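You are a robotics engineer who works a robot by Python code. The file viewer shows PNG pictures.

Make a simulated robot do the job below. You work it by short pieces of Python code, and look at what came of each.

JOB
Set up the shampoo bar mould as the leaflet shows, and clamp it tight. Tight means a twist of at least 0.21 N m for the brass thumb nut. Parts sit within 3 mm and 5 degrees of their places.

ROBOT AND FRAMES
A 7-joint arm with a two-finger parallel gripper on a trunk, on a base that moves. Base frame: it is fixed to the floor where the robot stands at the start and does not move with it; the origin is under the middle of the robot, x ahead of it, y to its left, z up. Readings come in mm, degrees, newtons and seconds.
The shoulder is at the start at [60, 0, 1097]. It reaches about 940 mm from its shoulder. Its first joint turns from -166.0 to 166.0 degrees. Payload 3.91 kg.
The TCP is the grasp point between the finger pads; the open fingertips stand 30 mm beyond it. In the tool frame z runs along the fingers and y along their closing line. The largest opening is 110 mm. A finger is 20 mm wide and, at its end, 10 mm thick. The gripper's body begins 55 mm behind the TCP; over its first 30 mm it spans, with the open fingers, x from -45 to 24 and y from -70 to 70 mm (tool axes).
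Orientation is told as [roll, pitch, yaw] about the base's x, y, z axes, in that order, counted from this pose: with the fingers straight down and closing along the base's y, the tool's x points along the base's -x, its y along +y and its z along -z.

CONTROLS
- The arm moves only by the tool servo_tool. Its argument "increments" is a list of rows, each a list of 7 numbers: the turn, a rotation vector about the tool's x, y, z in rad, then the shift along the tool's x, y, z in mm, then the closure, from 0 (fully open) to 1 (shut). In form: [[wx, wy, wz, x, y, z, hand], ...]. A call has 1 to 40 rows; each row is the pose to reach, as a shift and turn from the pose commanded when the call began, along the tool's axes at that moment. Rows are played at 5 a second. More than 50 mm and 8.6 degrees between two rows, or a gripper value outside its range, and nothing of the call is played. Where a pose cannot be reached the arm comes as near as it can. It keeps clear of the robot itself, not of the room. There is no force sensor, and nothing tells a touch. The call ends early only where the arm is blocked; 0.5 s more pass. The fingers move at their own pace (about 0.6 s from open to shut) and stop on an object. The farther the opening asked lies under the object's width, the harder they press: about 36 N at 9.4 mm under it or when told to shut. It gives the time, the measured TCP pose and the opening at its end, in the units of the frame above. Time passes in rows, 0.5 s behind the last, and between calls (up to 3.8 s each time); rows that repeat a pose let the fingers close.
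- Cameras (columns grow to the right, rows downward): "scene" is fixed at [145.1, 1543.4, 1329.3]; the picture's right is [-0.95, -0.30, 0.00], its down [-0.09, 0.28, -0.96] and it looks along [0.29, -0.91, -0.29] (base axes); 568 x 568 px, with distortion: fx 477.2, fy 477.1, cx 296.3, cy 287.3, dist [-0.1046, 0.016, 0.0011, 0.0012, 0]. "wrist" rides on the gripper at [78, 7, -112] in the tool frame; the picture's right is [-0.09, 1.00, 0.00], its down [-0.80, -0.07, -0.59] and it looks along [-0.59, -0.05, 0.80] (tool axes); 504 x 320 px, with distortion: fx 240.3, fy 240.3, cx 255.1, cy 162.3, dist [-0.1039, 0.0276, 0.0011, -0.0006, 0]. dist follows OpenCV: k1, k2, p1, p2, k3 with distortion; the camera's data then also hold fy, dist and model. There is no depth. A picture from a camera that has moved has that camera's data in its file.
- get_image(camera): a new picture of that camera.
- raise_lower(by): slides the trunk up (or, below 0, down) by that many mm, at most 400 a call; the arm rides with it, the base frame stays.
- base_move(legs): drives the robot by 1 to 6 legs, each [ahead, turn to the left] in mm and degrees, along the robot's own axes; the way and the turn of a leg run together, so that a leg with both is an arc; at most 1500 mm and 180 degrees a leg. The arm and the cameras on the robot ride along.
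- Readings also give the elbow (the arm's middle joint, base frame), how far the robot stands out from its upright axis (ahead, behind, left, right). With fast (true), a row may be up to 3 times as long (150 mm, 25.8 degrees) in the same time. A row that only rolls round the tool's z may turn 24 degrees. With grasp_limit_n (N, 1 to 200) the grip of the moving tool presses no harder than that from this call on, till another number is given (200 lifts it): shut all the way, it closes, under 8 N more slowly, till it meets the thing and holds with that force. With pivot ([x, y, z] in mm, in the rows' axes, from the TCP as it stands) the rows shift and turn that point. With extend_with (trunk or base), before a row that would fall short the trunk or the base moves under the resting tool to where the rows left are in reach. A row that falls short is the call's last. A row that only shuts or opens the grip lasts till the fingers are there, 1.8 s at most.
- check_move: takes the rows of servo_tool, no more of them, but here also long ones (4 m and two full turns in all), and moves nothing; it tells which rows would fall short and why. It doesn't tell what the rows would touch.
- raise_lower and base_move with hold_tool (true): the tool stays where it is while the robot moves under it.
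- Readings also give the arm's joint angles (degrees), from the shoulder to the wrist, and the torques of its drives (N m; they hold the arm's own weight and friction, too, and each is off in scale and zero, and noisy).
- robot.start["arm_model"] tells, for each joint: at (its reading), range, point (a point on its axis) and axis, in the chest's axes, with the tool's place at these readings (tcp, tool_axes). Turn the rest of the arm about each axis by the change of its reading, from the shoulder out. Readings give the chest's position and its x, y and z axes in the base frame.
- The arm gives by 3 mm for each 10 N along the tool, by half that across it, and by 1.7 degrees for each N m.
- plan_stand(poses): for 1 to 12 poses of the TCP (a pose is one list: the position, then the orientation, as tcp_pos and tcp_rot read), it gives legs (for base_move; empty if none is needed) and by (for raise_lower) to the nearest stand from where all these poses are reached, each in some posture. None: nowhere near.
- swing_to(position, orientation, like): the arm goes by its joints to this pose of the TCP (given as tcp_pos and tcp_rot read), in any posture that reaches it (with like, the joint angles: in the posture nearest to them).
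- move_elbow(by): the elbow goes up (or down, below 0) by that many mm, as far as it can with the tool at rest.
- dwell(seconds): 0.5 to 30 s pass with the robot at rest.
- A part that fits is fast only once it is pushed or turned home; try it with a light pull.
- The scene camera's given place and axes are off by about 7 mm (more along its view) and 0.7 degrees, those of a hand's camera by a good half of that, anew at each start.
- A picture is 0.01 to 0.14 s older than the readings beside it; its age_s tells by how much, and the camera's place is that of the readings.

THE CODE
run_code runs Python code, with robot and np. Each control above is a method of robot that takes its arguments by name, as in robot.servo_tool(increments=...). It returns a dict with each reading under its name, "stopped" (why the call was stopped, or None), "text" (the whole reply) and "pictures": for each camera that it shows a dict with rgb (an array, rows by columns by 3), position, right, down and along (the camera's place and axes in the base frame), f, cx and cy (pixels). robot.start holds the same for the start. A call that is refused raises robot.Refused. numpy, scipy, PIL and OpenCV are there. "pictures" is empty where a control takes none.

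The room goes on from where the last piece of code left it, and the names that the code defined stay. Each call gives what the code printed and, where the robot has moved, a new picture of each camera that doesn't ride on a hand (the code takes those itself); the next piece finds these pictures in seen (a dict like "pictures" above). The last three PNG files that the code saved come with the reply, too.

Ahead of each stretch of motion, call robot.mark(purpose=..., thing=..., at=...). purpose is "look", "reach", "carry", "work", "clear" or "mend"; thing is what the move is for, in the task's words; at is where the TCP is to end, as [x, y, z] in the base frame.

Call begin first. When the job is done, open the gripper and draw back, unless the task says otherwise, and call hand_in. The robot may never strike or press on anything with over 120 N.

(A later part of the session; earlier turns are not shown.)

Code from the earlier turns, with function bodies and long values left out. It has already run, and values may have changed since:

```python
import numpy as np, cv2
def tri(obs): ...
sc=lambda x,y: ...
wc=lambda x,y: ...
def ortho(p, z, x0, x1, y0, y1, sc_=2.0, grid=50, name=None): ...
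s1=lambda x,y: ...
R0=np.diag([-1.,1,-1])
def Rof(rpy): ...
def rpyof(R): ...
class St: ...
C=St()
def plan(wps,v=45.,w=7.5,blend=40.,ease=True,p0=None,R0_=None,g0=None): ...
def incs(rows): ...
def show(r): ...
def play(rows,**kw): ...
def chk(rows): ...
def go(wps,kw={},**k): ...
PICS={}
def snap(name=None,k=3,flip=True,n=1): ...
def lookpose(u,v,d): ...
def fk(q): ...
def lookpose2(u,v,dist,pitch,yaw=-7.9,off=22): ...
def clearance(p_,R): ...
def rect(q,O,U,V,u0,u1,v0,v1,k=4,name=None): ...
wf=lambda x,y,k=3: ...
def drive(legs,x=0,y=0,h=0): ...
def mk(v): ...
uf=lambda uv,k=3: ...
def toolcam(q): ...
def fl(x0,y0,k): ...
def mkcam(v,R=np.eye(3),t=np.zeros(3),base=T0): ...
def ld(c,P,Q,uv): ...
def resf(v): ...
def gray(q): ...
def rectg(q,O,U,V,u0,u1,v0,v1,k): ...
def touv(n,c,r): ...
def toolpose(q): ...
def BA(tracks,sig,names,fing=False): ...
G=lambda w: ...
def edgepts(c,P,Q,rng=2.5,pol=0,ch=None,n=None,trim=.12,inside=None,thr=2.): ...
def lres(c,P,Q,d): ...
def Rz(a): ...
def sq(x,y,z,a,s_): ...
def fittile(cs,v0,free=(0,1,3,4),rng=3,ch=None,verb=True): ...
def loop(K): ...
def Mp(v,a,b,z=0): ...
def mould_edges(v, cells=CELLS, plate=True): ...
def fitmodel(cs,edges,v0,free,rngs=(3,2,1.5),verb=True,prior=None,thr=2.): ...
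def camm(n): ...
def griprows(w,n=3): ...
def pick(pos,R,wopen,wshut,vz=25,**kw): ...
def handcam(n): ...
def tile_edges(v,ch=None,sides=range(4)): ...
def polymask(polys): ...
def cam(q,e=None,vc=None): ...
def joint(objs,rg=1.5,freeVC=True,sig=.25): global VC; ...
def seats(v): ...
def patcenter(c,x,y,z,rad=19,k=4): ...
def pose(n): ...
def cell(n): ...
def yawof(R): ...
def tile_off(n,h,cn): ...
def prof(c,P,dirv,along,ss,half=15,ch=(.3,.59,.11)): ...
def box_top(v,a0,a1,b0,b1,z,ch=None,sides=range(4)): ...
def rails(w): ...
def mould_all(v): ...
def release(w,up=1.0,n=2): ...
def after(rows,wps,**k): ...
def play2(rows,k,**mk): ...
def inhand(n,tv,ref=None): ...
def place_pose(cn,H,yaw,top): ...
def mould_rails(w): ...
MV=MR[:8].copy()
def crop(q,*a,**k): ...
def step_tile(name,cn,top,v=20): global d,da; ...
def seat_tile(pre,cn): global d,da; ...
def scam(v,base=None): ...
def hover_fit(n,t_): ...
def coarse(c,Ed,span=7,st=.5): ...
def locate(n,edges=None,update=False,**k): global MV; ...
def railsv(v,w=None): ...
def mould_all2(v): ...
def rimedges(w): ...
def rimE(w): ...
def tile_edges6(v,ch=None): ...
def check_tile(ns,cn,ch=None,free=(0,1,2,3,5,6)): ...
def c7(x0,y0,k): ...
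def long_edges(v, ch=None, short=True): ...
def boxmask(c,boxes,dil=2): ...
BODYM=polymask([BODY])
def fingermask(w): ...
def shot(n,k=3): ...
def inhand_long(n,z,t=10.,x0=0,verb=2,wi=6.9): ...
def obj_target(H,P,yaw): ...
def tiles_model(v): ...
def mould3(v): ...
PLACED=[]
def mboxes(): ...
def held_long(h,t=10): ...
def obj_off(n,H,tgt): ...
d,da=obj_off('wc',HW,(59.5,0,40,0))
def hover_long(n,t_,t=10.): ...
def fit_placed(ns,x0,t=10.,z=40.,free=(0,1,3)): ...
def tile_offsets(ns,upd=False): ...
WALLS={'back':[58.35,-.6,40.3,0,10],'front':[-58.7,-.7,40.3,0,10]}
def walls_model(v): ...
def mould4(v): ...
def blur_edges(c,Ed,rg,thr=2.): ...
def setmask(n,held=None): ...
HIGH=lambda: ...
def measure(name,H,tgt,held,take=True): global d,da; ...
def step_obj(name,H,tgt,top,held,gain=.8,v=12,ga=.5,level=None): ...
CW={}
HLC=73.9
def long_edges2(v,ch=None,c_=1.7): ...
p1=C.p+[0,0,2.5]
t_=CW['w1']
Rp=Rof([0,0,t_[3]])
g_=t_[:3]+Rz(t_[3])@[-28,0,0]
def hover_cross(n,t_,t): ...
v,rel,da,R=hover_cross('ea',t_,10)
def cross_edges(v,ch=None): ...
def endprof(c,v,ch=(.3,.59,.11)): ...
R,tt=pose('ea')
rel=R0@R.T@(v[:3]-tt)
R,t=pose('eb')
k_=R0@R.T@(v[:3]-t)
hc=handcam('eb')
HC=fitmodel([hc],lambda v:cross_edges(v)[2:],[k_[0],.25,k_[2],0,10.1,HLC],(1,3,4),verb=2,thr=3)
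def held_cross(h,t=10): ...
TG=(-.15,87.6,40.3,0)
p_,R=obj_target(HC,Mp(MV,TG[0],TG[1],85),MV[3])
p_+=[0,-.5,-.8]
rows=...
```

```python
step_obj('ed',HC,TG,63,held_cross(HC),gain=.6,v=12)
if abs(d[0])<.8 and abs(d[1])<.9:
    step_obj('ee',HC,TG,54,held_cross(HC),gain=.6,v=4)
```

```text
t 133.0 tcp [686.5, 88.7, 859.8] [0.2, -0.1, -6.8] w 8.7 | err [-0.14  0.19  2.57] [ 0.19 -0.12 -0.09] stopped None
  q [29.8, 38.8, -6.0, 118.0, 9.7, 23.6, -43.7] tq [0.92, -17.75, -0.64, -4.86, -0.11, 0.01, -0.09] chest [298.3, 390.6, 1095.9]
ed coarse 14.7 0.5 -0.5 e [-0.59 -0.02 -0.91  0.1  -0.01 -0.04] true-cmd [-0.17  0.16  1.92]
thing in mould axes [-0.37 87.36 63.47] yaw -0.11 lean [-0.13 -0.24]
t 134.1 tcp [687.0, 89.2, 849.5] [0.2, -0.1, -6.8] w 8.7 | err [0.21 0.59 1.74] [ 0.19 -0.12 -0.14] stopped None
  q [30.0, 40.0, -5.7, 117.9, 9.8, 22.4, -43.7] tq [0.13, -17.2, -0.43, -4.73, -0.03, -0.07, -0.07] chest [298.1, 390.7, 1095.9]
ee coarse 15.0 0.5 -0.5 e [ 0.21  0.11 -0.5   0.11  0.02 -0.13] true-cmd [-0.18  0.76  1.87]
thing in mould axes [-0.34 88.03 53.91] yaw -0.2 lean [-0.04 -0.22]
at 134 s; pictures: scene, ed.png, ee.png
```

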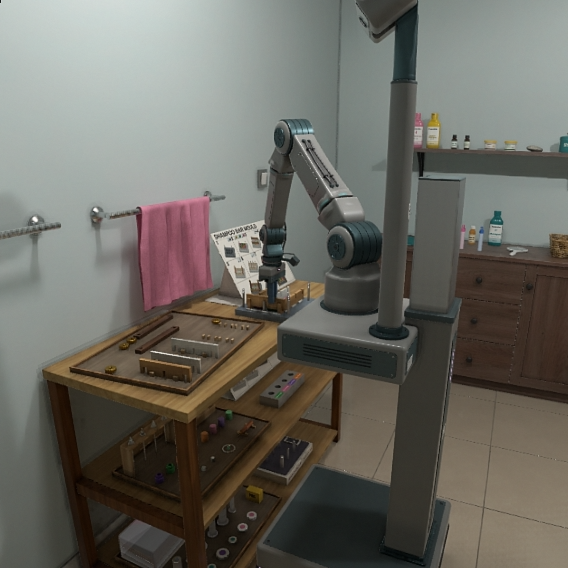

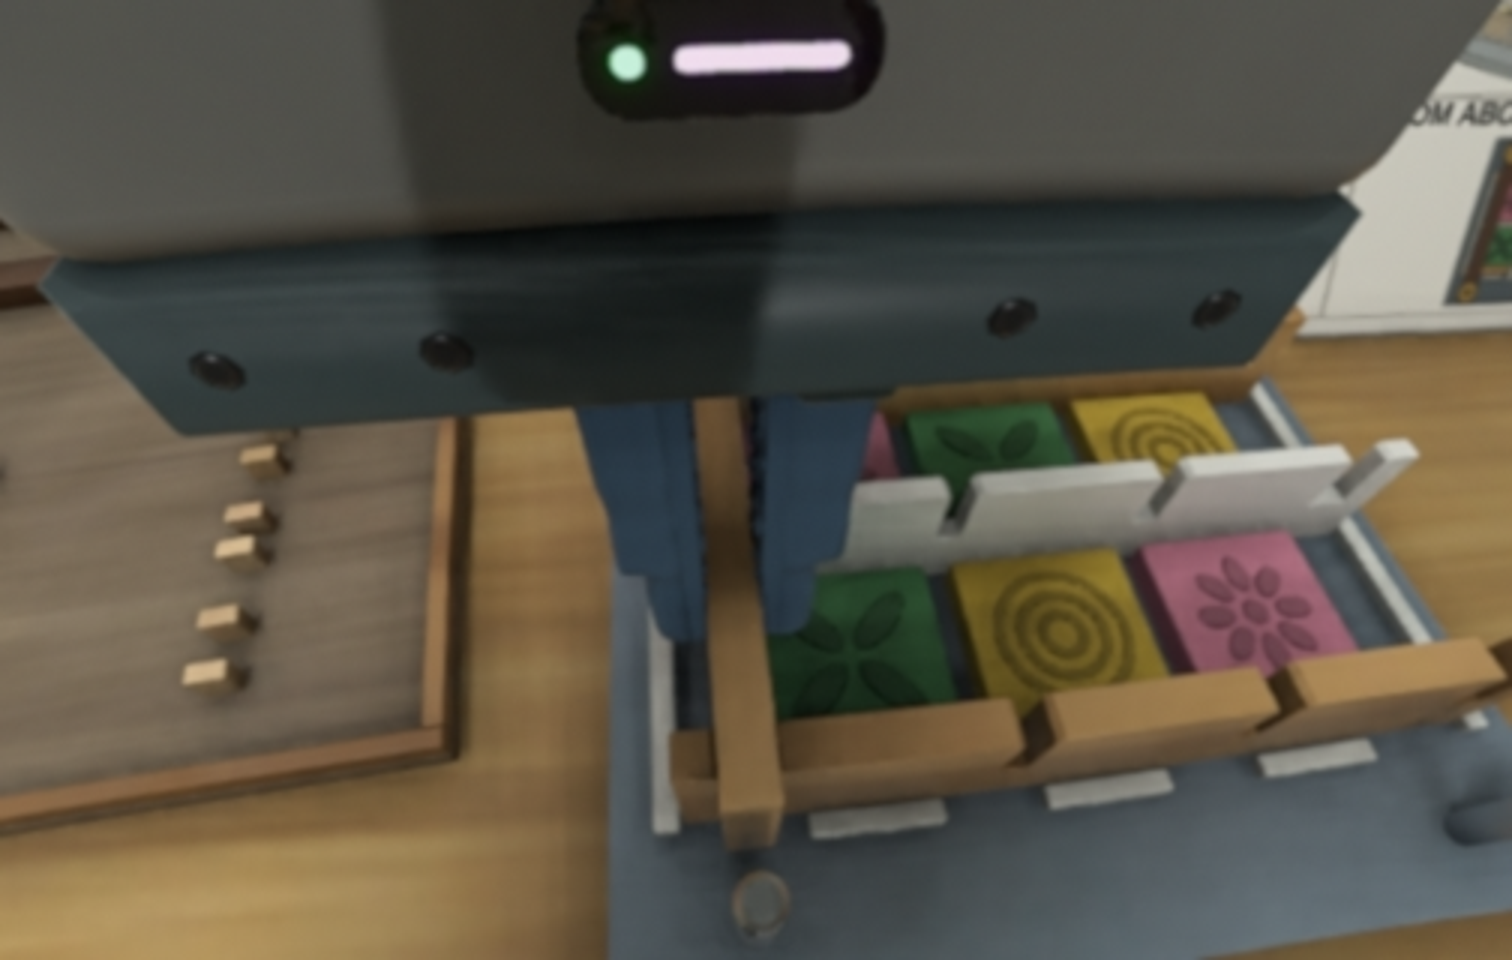

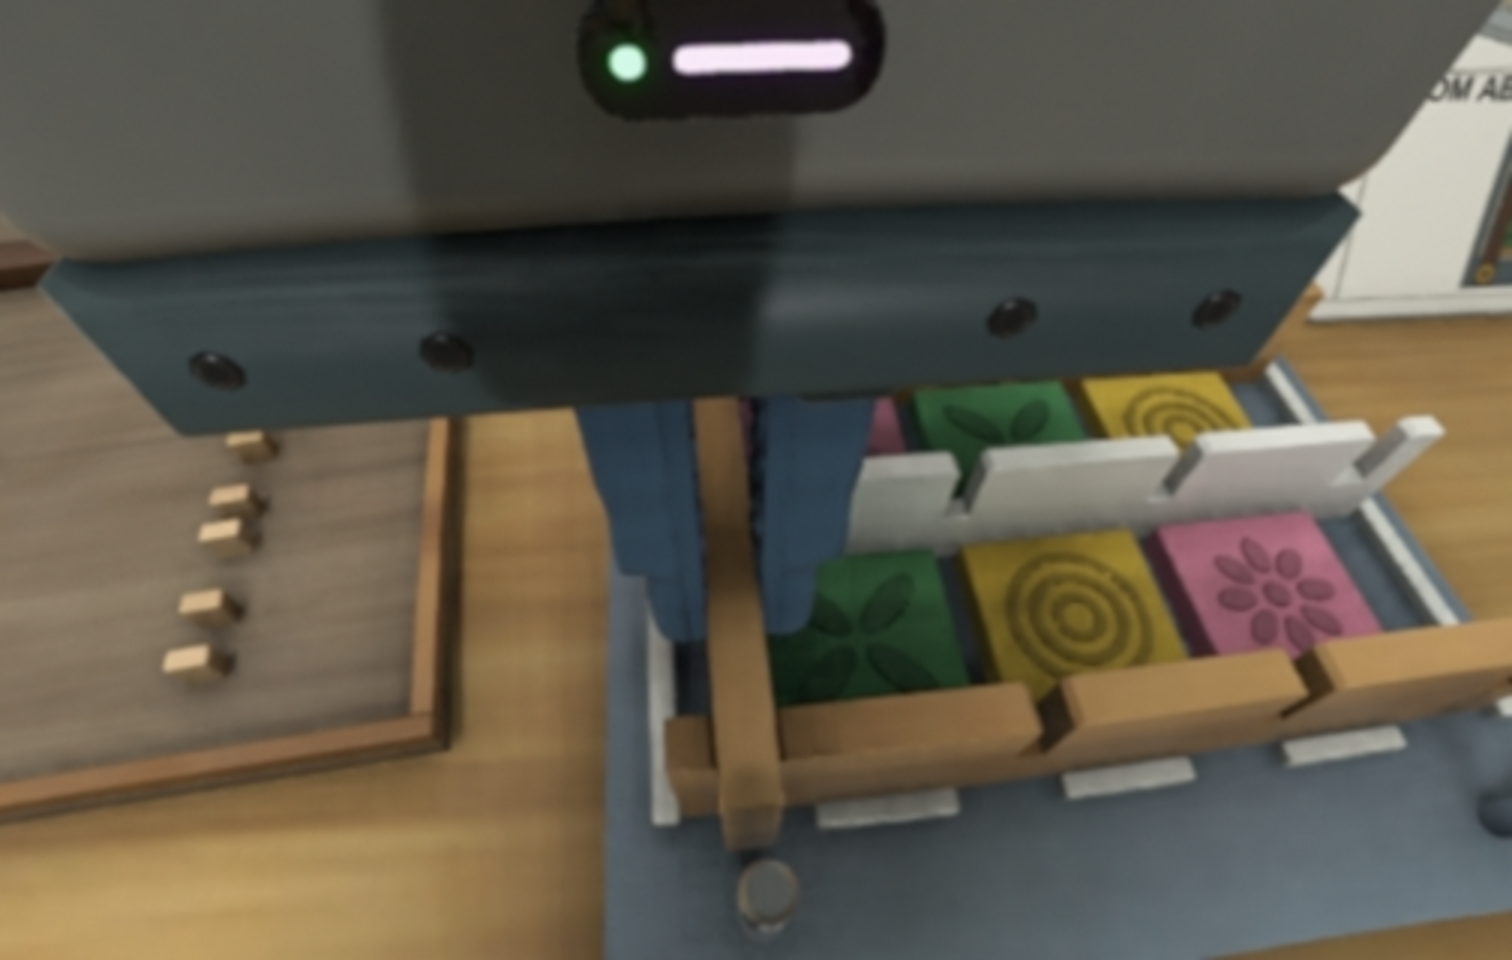

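```python
robot.mark(purpose='work',thing='end wall',at=(C.p+[0,0,-14]).tolist())
step_obj('ef',HC,TG,39.2,held_cross(HC),gain=.3,v=5)
endprof(handcam('ef'),HC)
```

```text
t 135.3 tcp [686.5, 89.7, 836.5] [0.2, -0.1, -6.8] w 8.7 | err [-0.32  1.27  3.44] [ 0.19 -0.12 -0.24] stopped None
  q [30.6, 41.9, -5.1, 117.5, 10.0, 21.0, -44.1] tq [1.49, -13.35, -0.73, -3.66, -0.1, -0.46, -0.1] chest [298.8, 390.1, 1096.8]
ef coarse 14.2 1.0 0.5 e [-0.08 -0.82 -0.33  0.07  0.07 -0.16] true-cmd [-0.99 -0.52  3.39]
thing in mould axes [-0.93 86.47 40.72] yaw -0.21 lean [-0.05 -0.19]
[-9.  -8.5 -8.  -7.5 -7.  -6.5 -6.  -5.5 -5.  -4.5 -4.  -3.5 -3.  -2.5 -2.  -1.5 -1.  -0.5  0.   0.5  1.   1.5  2.   2.5  3.   3.5  4.   4.5  5. ]
[74. 74. 75. 75. 77. 78. 79. 76. 70. 66. 64. 64. 66. 66. 64. 63. 63. 62. 62. 65. 69. 70. 70. 70. 70. 71. 72. 73. 75.]
[ 0.1  0.3  0.5  0.9  1.4  1.1 -1.1 -4.2 -5.1 -3.2 -0.7  0.9  0.7 -0.6 -1.3 -0.9 -0.5 -0.1  1.6  3.3  2.4  0.5 -0.2  0.1  0.5  0.7  1.1  1.8  2.1]
at 135 s; pictures: scene, ef.png
```

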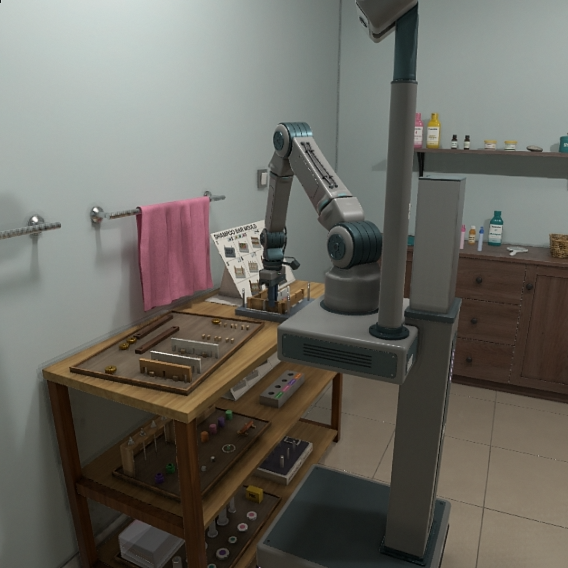

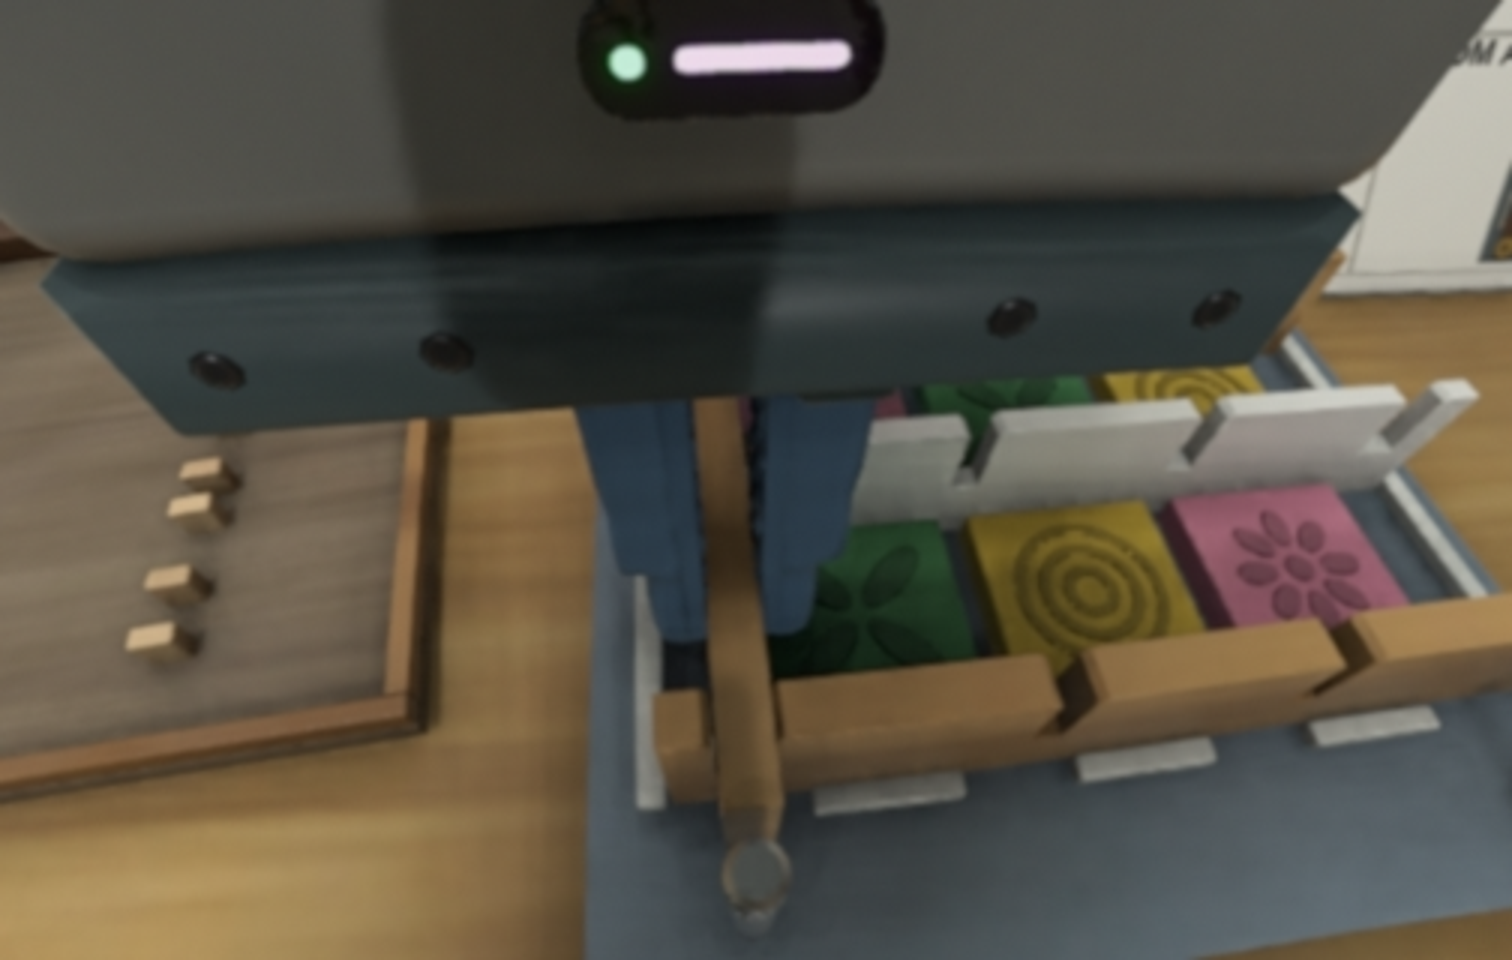

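```python
def next_cross(key,t,thing,name,prev):
    robot.mark(purpose='clear',thing=prev,at=(C.p+[0,0,70]).tolist())
    p1=C.p+[0,0,1.8]
    rows=[(p1,C.R,C.g)]+[(p1,C.R,G(C.last['grip_width']+13))]*2
    t_=CW[key];Rp=Rof([0,0,t_[3]]);g_=t_[:3]+Rz(t_[3])@[-28,0,0]+[.3,-1,0]
    rows=after(rows,[(p1+[0,0,30],None,None,25),(p1+[2,8,66],None,None),([745,g_[1]-100,900],Rp,G(t+16)),([g_[0],g_[1],880],Rp,None),([g_[0],g_[1],850],Rp,None,25)])
    robot.mark(purpose='reach',thing=thing,at=[g_[0],g_[1],821])
    play(rows);shot(name)
    v=fitmodel([cam(name)],lambda v:cross_edges(v)[2:],[*t_[:2],806.3,t_[3],t+.2,HLC],(1,3,4),verb=2,thr=3,rngs=(4,3,2,1.5))
    R,tt=pose(name);rel=R0@R.T@(v[:3]-tt);print(rel,v[3]-yawof(R));return v,rel,R
def grip_cross(v,rel,R,t,name):
    pick(C.p+R@R0@np.array([(rel[0]-27.5)*.7,(rel[1]-.25)*.8,rel[2]+15]),C.R,t+14,0,vz=15)
    shot(name);assert t-2<C.last['grip_width']<t+1
    R,tt=pose(name);k_=R0@R.T@(v[:3]-tt);print('kin',k_)
    hc=handcam(name);hc['mask']=BODYM
    h=fitmodel([hc],lambda v:cross_edges(v)[2:],[k_[0],.25,k_[2],0,t+.1,HLC],(1,3,4),verb=2,thr=3)
    endprof(hc,h)
    crop(name,600,600,900,900,12,'c.png',[e[:2] for e in cross_edges(h)]+[(e[0]-[0,0,40],e[1]-[0,0,40]) for e in cross_edges(h)[:1]],c=hc,gam=.6)
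    return h
PLACED.append(((0,87,20),(74,5,20)))
v,rel,R=next_cross('w2',10,'end wall','fa','end wall')
```

```text
t 140.0 tcp [757.1, 613.9, 850.1] [0.0, -0.1, -0.4] w 25.9 | err [-0.    2.66  0.1 ] [-0.  -0.1  0.1] stopped None
  q [-44.2, 41.7, -8.8, 113.8, 13.4, 25.3, 18.9] tq [0.65, -17.85, -0.31, -5.15, -0.02, -0.04, -0.13] chest [299.1, 389.9, 1096.6]
fit [784.8  612.72 806.3   -0.5   10.2   73.9 ] mad 0.11 94
[(0, 0, 53, 0.03), (0, 1, 41, 0.02)]
[ 27.49  -0.34 -43.56] -0.06198792220484556
at 140 s; pictures: scene, fa.png
```

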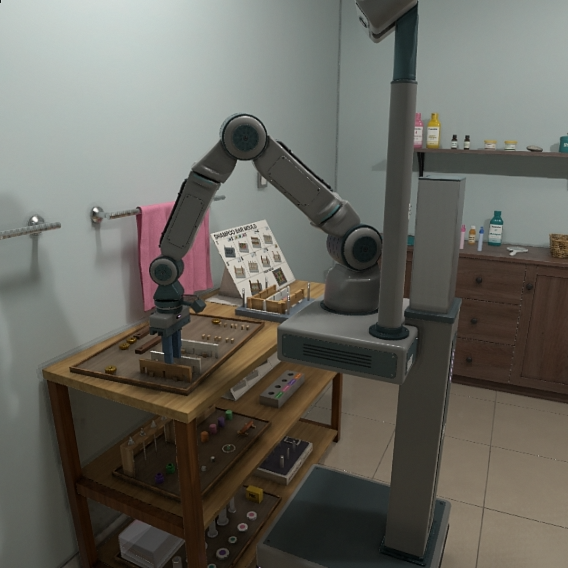

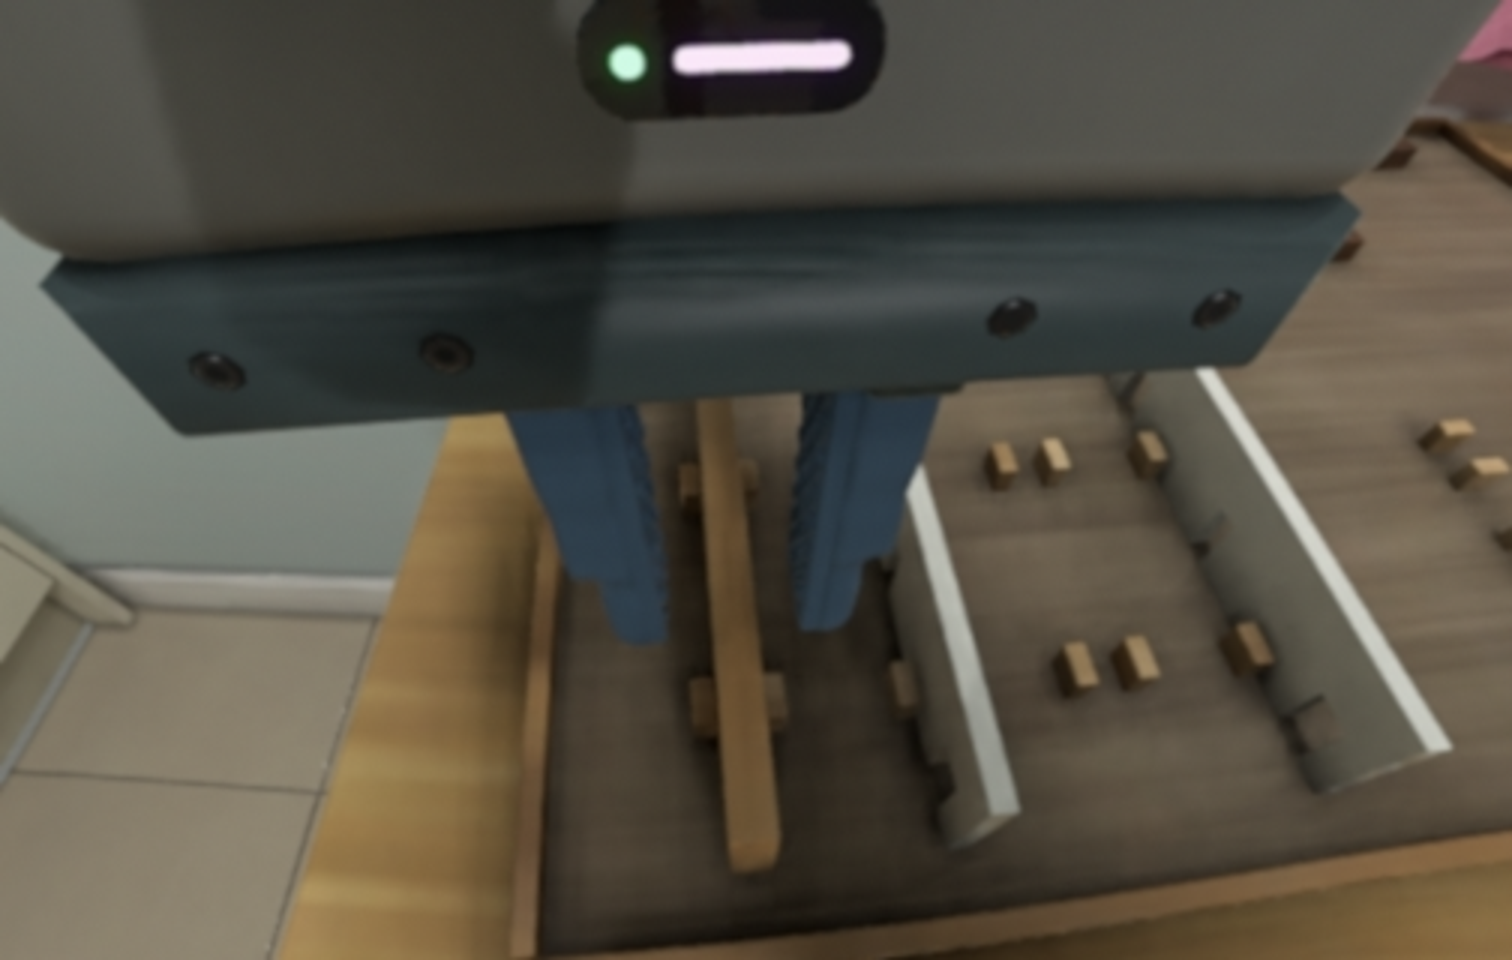

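```python
HC=grip_cross(v,rel,R,10,'fb')
```

```text
t 141.7 tcp [758.0, 611.5, 822.3] [0.0, 0.0, -0.4] w 9.0 | err [0.84 0.8  0.86] [0.  0.  0.1] stopped None
  q [-43.1, 45.4, -7.5, 113.4, 14.0, 22.1, 18.2] tq [0.55, -18.1, -1.46, -3.7, -0.12, -0.04, -0.07] chest [299.1, 390.0, 1096.6]
kin [ 27.47   1.89 -16.28]
fit [ 27.47   0.   -16.28  -0.34  10.17  73.9 ] mad 0.19 51
[(0, 0, 28, 0.01), (0, 1, 23, -0.0)]
[-9.  -8.5 -8.  -7.5 -7.  -6.5 -6.  -5.5 -5.  -4.5 -4.  -3.5 -3.  -2.5 -2.  -1.5 -1.  -0.5  0.   0.5  1.   1.5  2.   2.5  3.   3.5  4.   4.5  5. ]
[32. 32. 32. 32. 30. 27. 26. 27. 35. 45. 53. 60. 66. 69. 72. 73. 74. 75. 76. 78. 79. 78. 77. 76. 76. 75. 75. 75. 75.]
[ 0.6  0.1 -0.5 -1.3 -2.1 -1.7 -0.2  4.3  9.2  9.3  7.2  6.   4.8  3.   1.6  1.1  1.2  1.3  1.4  1.3  0.3 -1.  -1.1 -0.6 -0.4 -0.3 -0.2 -0.2 -0.1]
at 142 s; pictures: scene, fb.png, c.png
```

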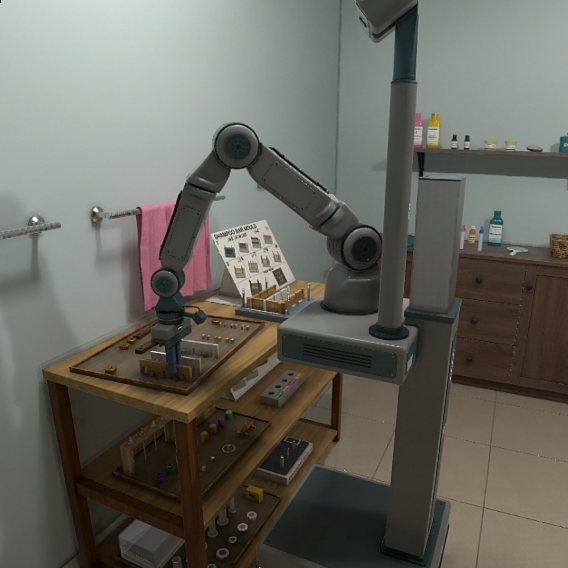

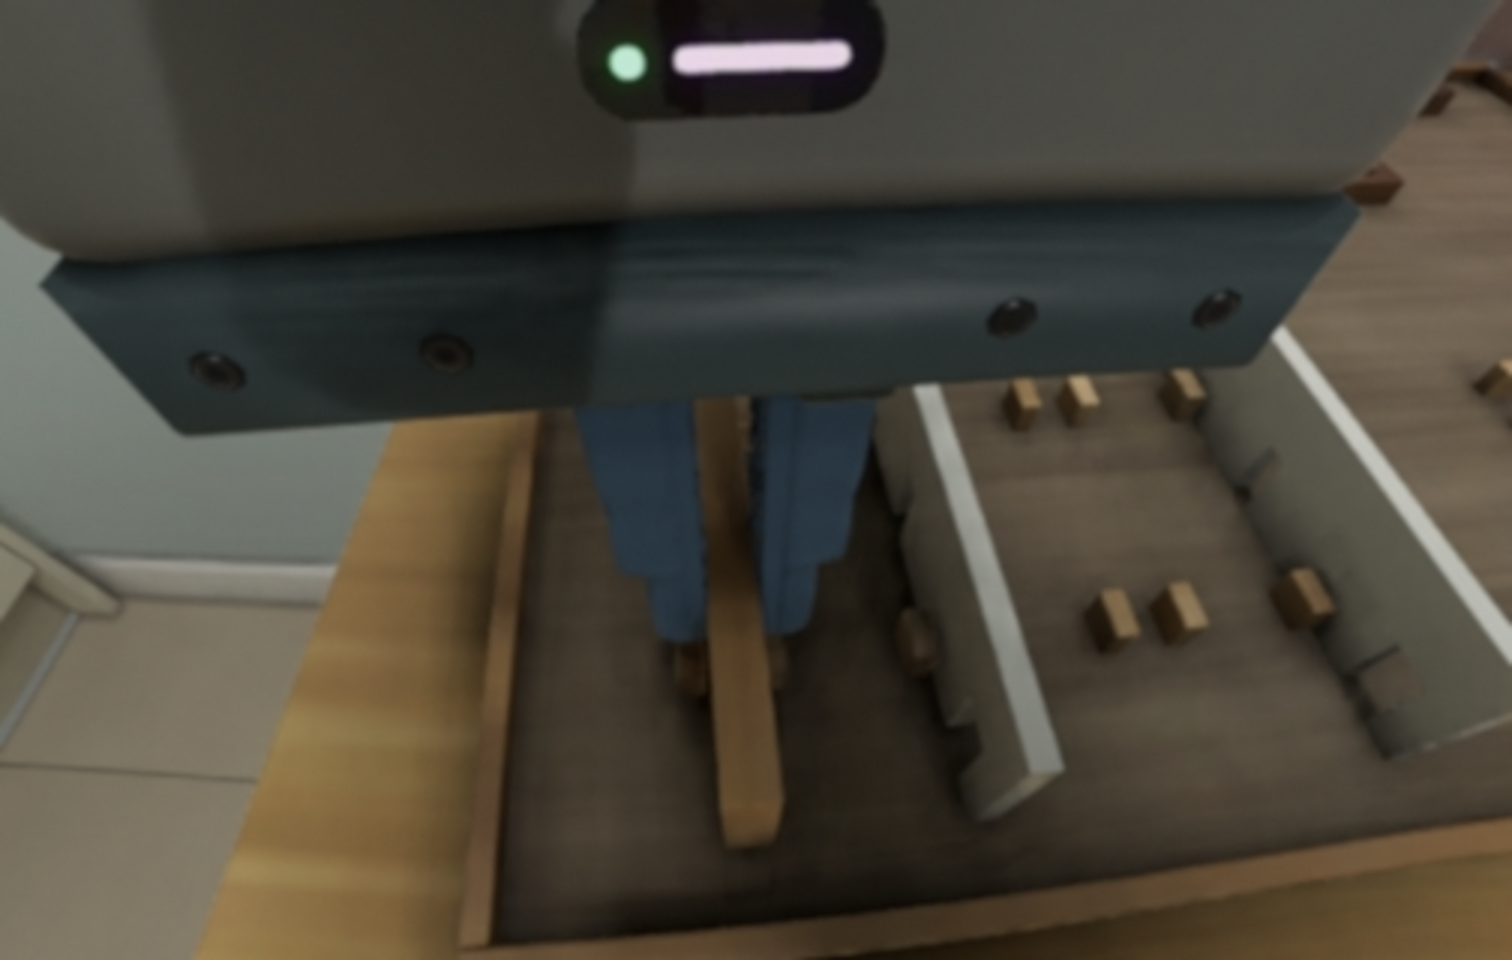

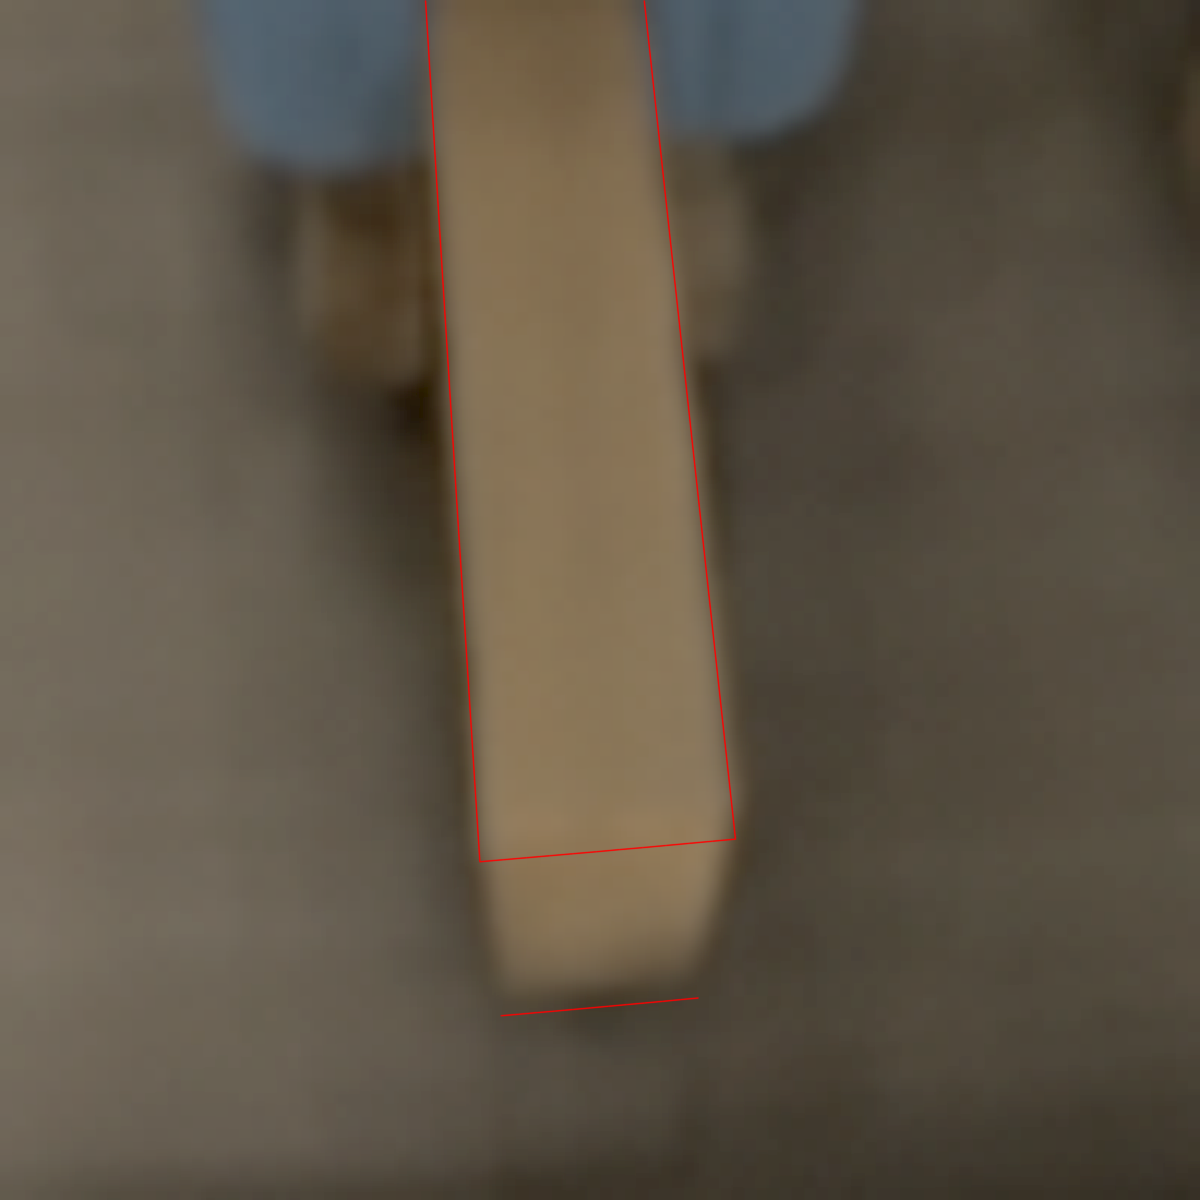

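```python
HC[0]=28.75;HC[1]=.15;HC[3]=-.15;HC[2]=-16.3
WALLS['front'][1]=-.6;WALLS['white'][1]=-.5
def carry_cross(HC,TG,thing,name,t):
    p_,R=obj_target(HC,Mp(MV,TG[0],TG[1],85),MV[3]);p_+=[0,-.3,-1];print(p_,rpyof(R))
    robot.mark(purpose='carry',thing=thing,at=(p_-[0,0,44]).tolist())
    rows=plan([(C.p+[0,0,25],None,None,20),(C.p+[0,-4,80],None,None),([715,215,928],R,None),([p_[0],p_[1]+3,926],R,None),(p_,R,None,15)])
    play(rows);measure(name,HC,TG,held_cross(HC,t))
    hc=handcam(name);hc['mask']=BODYM
    h=fitmodel([hc],lambda v:cross_edges(v)[2:],[*HC[:4],t+.1,HLC],(1,3,4),verb=2,thr=3,rngs=(1.5,1.2));endprof(hc,HC)
    for k,x0,t_ in(('front',-59,10),('white',0,6),('back',59,10)):
        try:
            c=cam(name);c['mask']=PICS[name]['mask_hi'];P=Mp(MV,x0,-.5,40.3)
            v=fitmodel([c],long_edges2,[*P,MV[3],t_+.2,102,6.9,86.8,10.9],(0,1,3),verb=0,thr=3,rngs=(2,1.5));print(k,Rz(-MV[3])@(v[:3]-MV[:3]),round(v[3]-MV[3],2))
        except Exception as e_: print(k,e_)
    return h
TG=(-.2,-87.8,40.3,0)
h=carry_cross(HC,TG,'end wall','fc',10)
crop('fc',0,360,1260,960,3,'c.png',[e[:2] for e in mould4(MV)],gam=.7);
```

```text
[664.62 -85.41 881.25] [ 0.    0.   -6.72]
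t 146.8 tcp [664.9, -86.2, 881.5] [0.0, 0.1, -6.8] w 9.0 | err [ 0.28 -0.79  0.25] [ 0.01  0.1  -0.08] stopped None
  q [41.5, 47.6, -11.7, 92.5, 13.1, 41.3, -59.7] tq [0.41, -20.32, -0.82, -7.15, -0.09, -0.01, -0.06] chest [299.5, 390.5, 1096.6]
fc coarse 19.3 -1.0 0.0 e [ 0.38  0.2  -0.85  0.02  0.02 -0.14] true-cmd [ 0.47 -1.07 -0.47]
thing in mould axes [  0.4  -89.24  83.46] yaw -0.25 lean [0.14 0.  ]
fit [ 28.75   0.08 -16.3   -0.12   9.9   73.9 ] mad 0.21 51
[(0, 0, 28, 0.05), (0, 1, 23, 0.03)]
[-9.  -8.5 -8.  -7.5 -7.  -6.5 -6.  -5.5 -5.  -4.5 -4.  -3.5 -3.  -2.5 -2.  -1.5 -1.  -0.5  0.   0.5  1.   1.5  2.   2.5  3.   3.5  4.   4.5  5. ]
[ 57.  56.  54.  53.  53.  58.  68.  74.  77.  80.  85.  89.  89.  87.  86.  87.  87.  90.  98. 101. 100.  99.  98.  97.  97.  96.  96.  96.  95.]
[-1.8 -1.6 -1.1 -0.5  2.3  7.4  8.   4.3  2.9  4.2  4.4  1.8 -0.7 -1.  -0.2  0.2  1.8  5.5  5.5  1.2 -1.  -1.  -0.9 -0.7 -0.7 -0.5 -0.2 -0.3 -0.4]
front [-58.69  -0.61  40.3 ] 0.28
white [ 0.08 -0.61 40.3 ] 0.21
back [61.31 -0.74 40.3 ] 1.71
at 147 s; pictures: scene, fc.png, c.png
```

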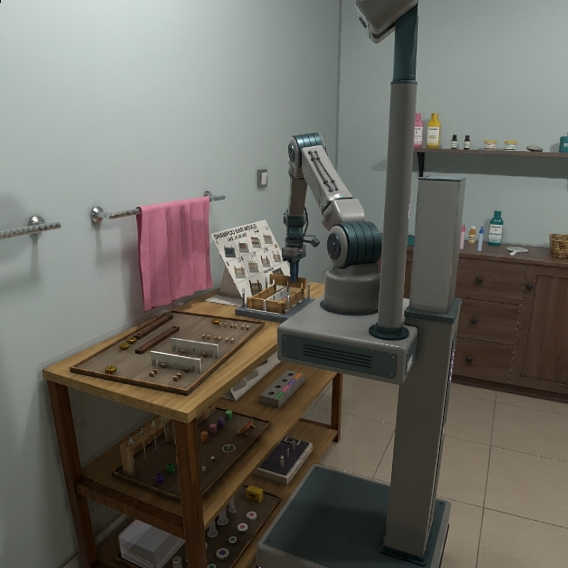

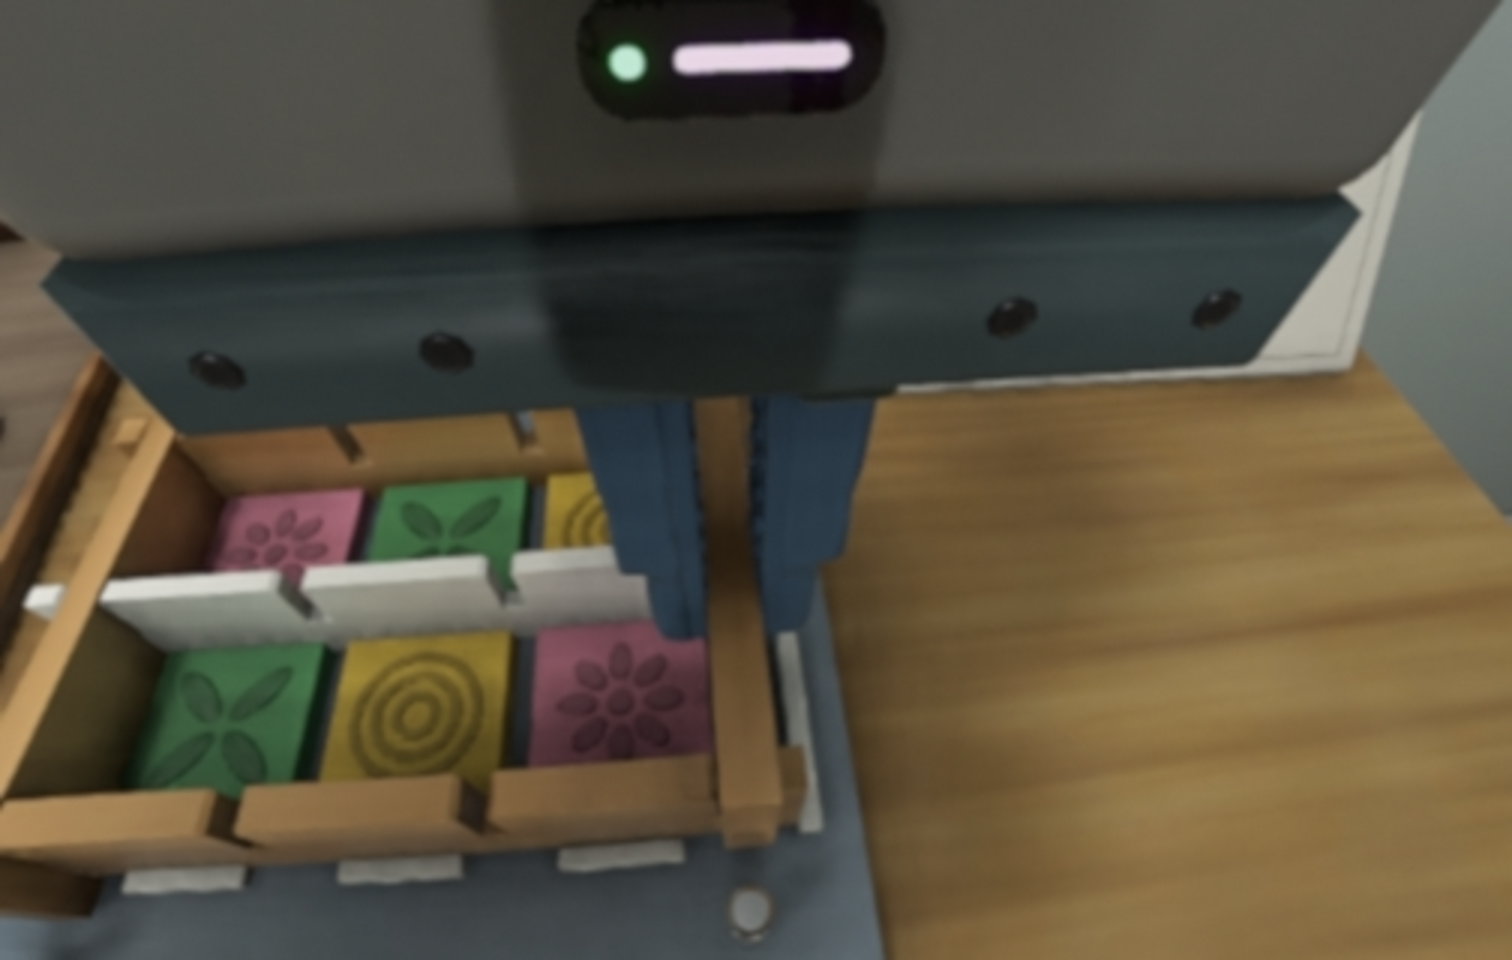

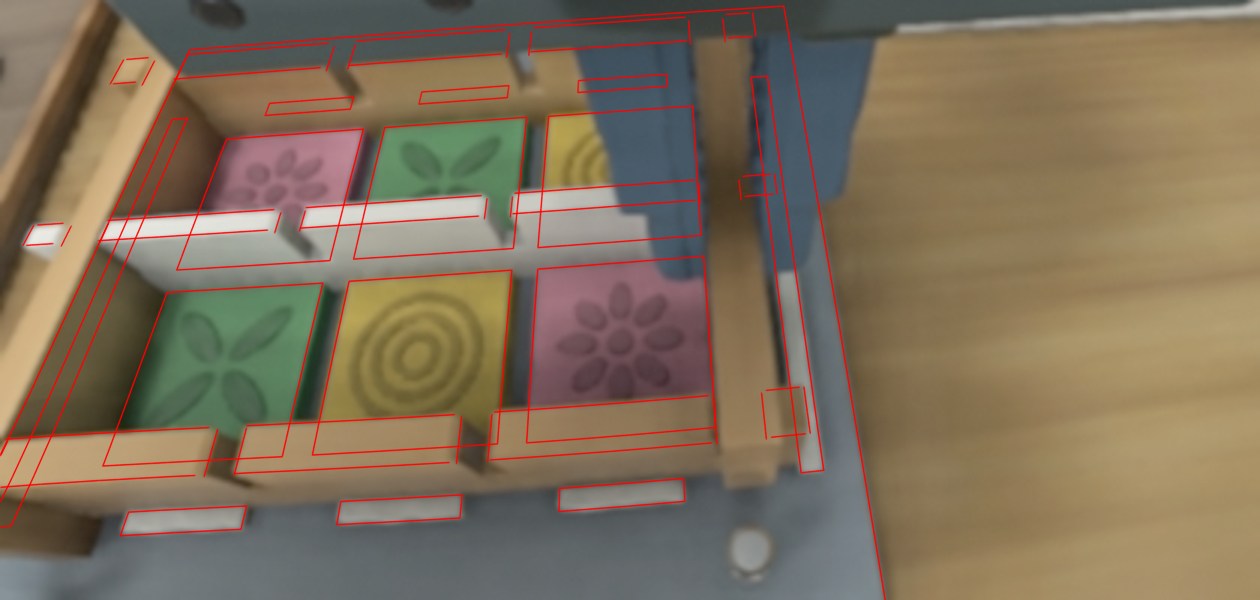

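```python
import inspect
TG=(-.2,-88.0,40.3,0);d=d+[0,.2,0]
step_obj('fd',HC,TG,63,held_cross(HC),gain=.8);print(d,da)
```

```text
t 147.8 tcp [664.1, -84.3, 860.6] [0.0, 0.1, -6.8] w 9.0 | err [-0.16  0.14 -0.19] [ 0.01  0.1  -0.2 ] stopped None
  q [41.8, 49.6, -11.1, 92.8, 13.4, 39.0, -59.9] tq [0.56, -21.37, -1.18, -6.16, -0.04, 0.0, -0.13] chest [299.6, 390.5, 1096.6]
fd coarse 19.4 0.0 0.0 e [ 0.06 -0.4  -1.21  0.12 -0.05 -0.08] true-cmd [ 0.18 -0.27 -1.22]
thing in mould axes [ -0.45 -87.49  62.3 ] yaw -0.2 lean [ 0.06 -0.1 ]
[-0.25  0.51 22.  ] -0.20420204217408866
at 148 s; pictures: scene, fd.png
```

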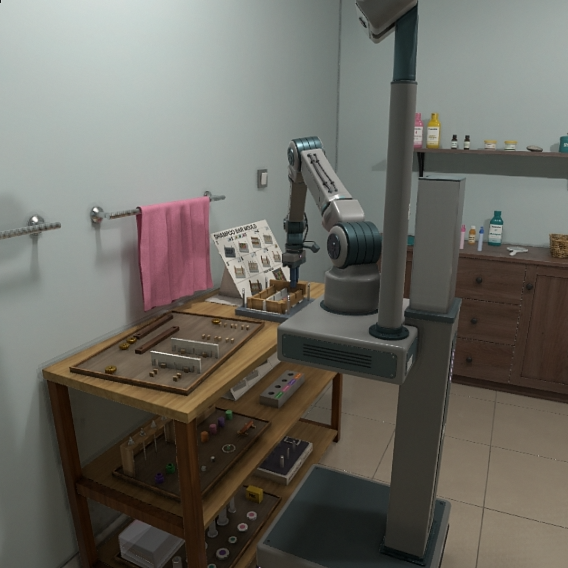

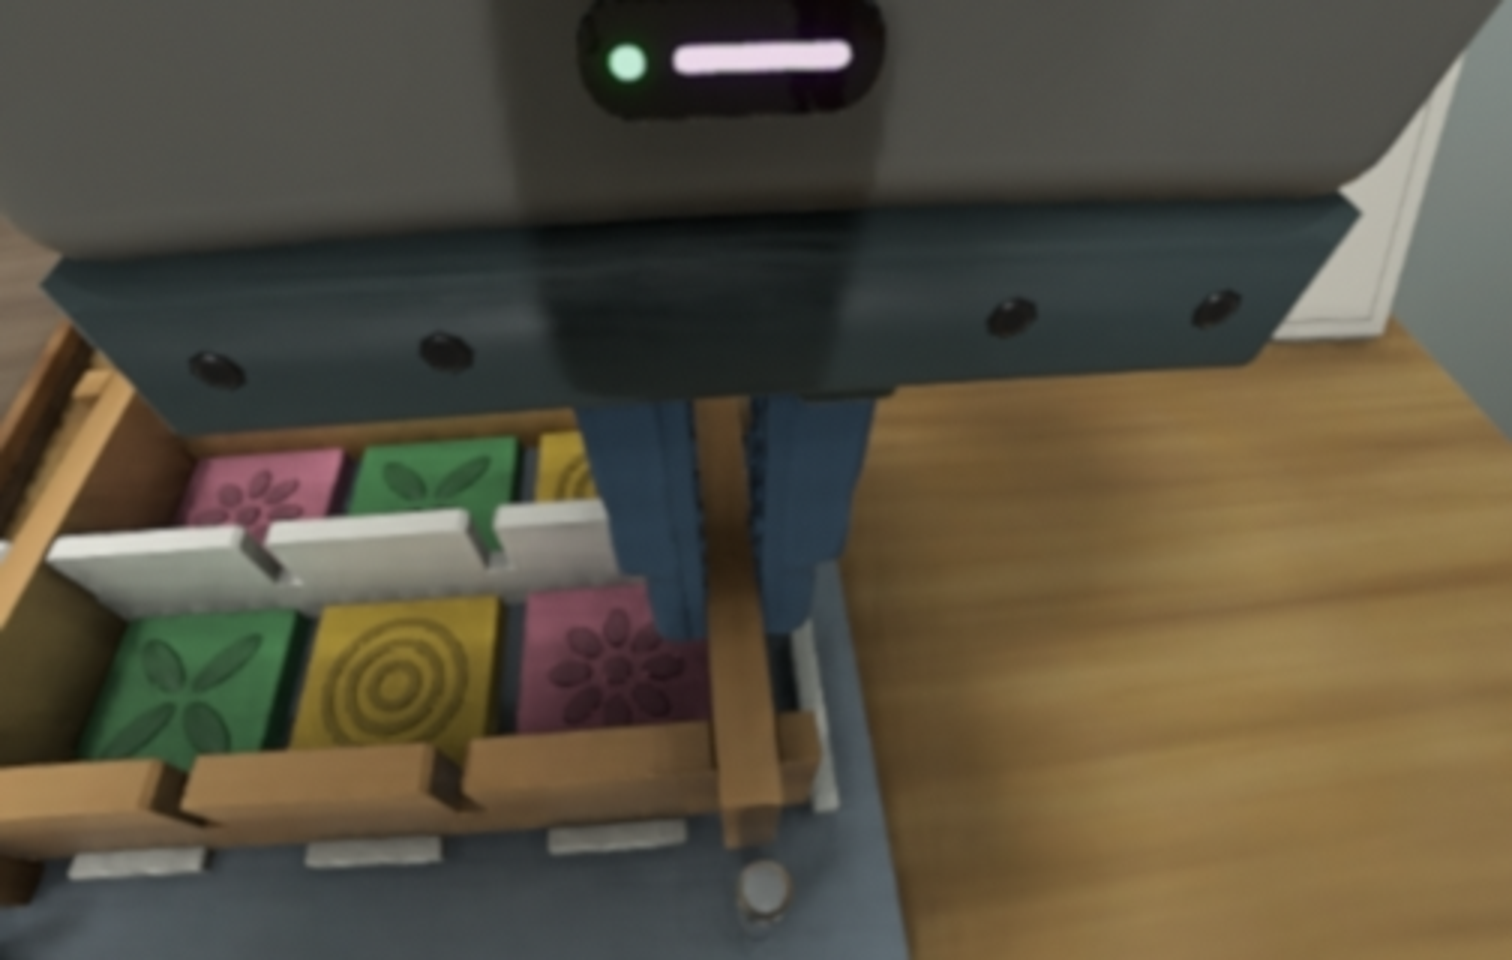

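```python
step_obj('fe',HC,TG,54,held_cross(HC),gain=.6,v=4);print(d,da)
```

```text
t 149.0 tcp [664.1, -84.2, 852.7] [0.1, 0.0, -6.3] w 9.0 | err [-0.26  0.61  0.21] [ 0.1  -0.01  0.19] stopped None
  q [42.3, 50.5, -10.7, 92.5, 13.4, 38.4, -60.5] tq [0.51, -21.31, -2.12, -6.43, -0.26, 0.09, -0.1] chest [299.5, 390.6, 1096.6]
fe coarse 19.3 -1.0 1.0 e [ 2.65 -1.07 -0.83 -0.04  0.05  0.  ] true-cmd [ 1.83 -0.99 -0.67]
thing in mould axes [  1.41 -88.1   54.52] yaw 0.37 lean [0.1  0.01]
[ 1.61 -0.1  14.22] 0.37133380781072844
at 149 s; pictures: scene, fe.png
```

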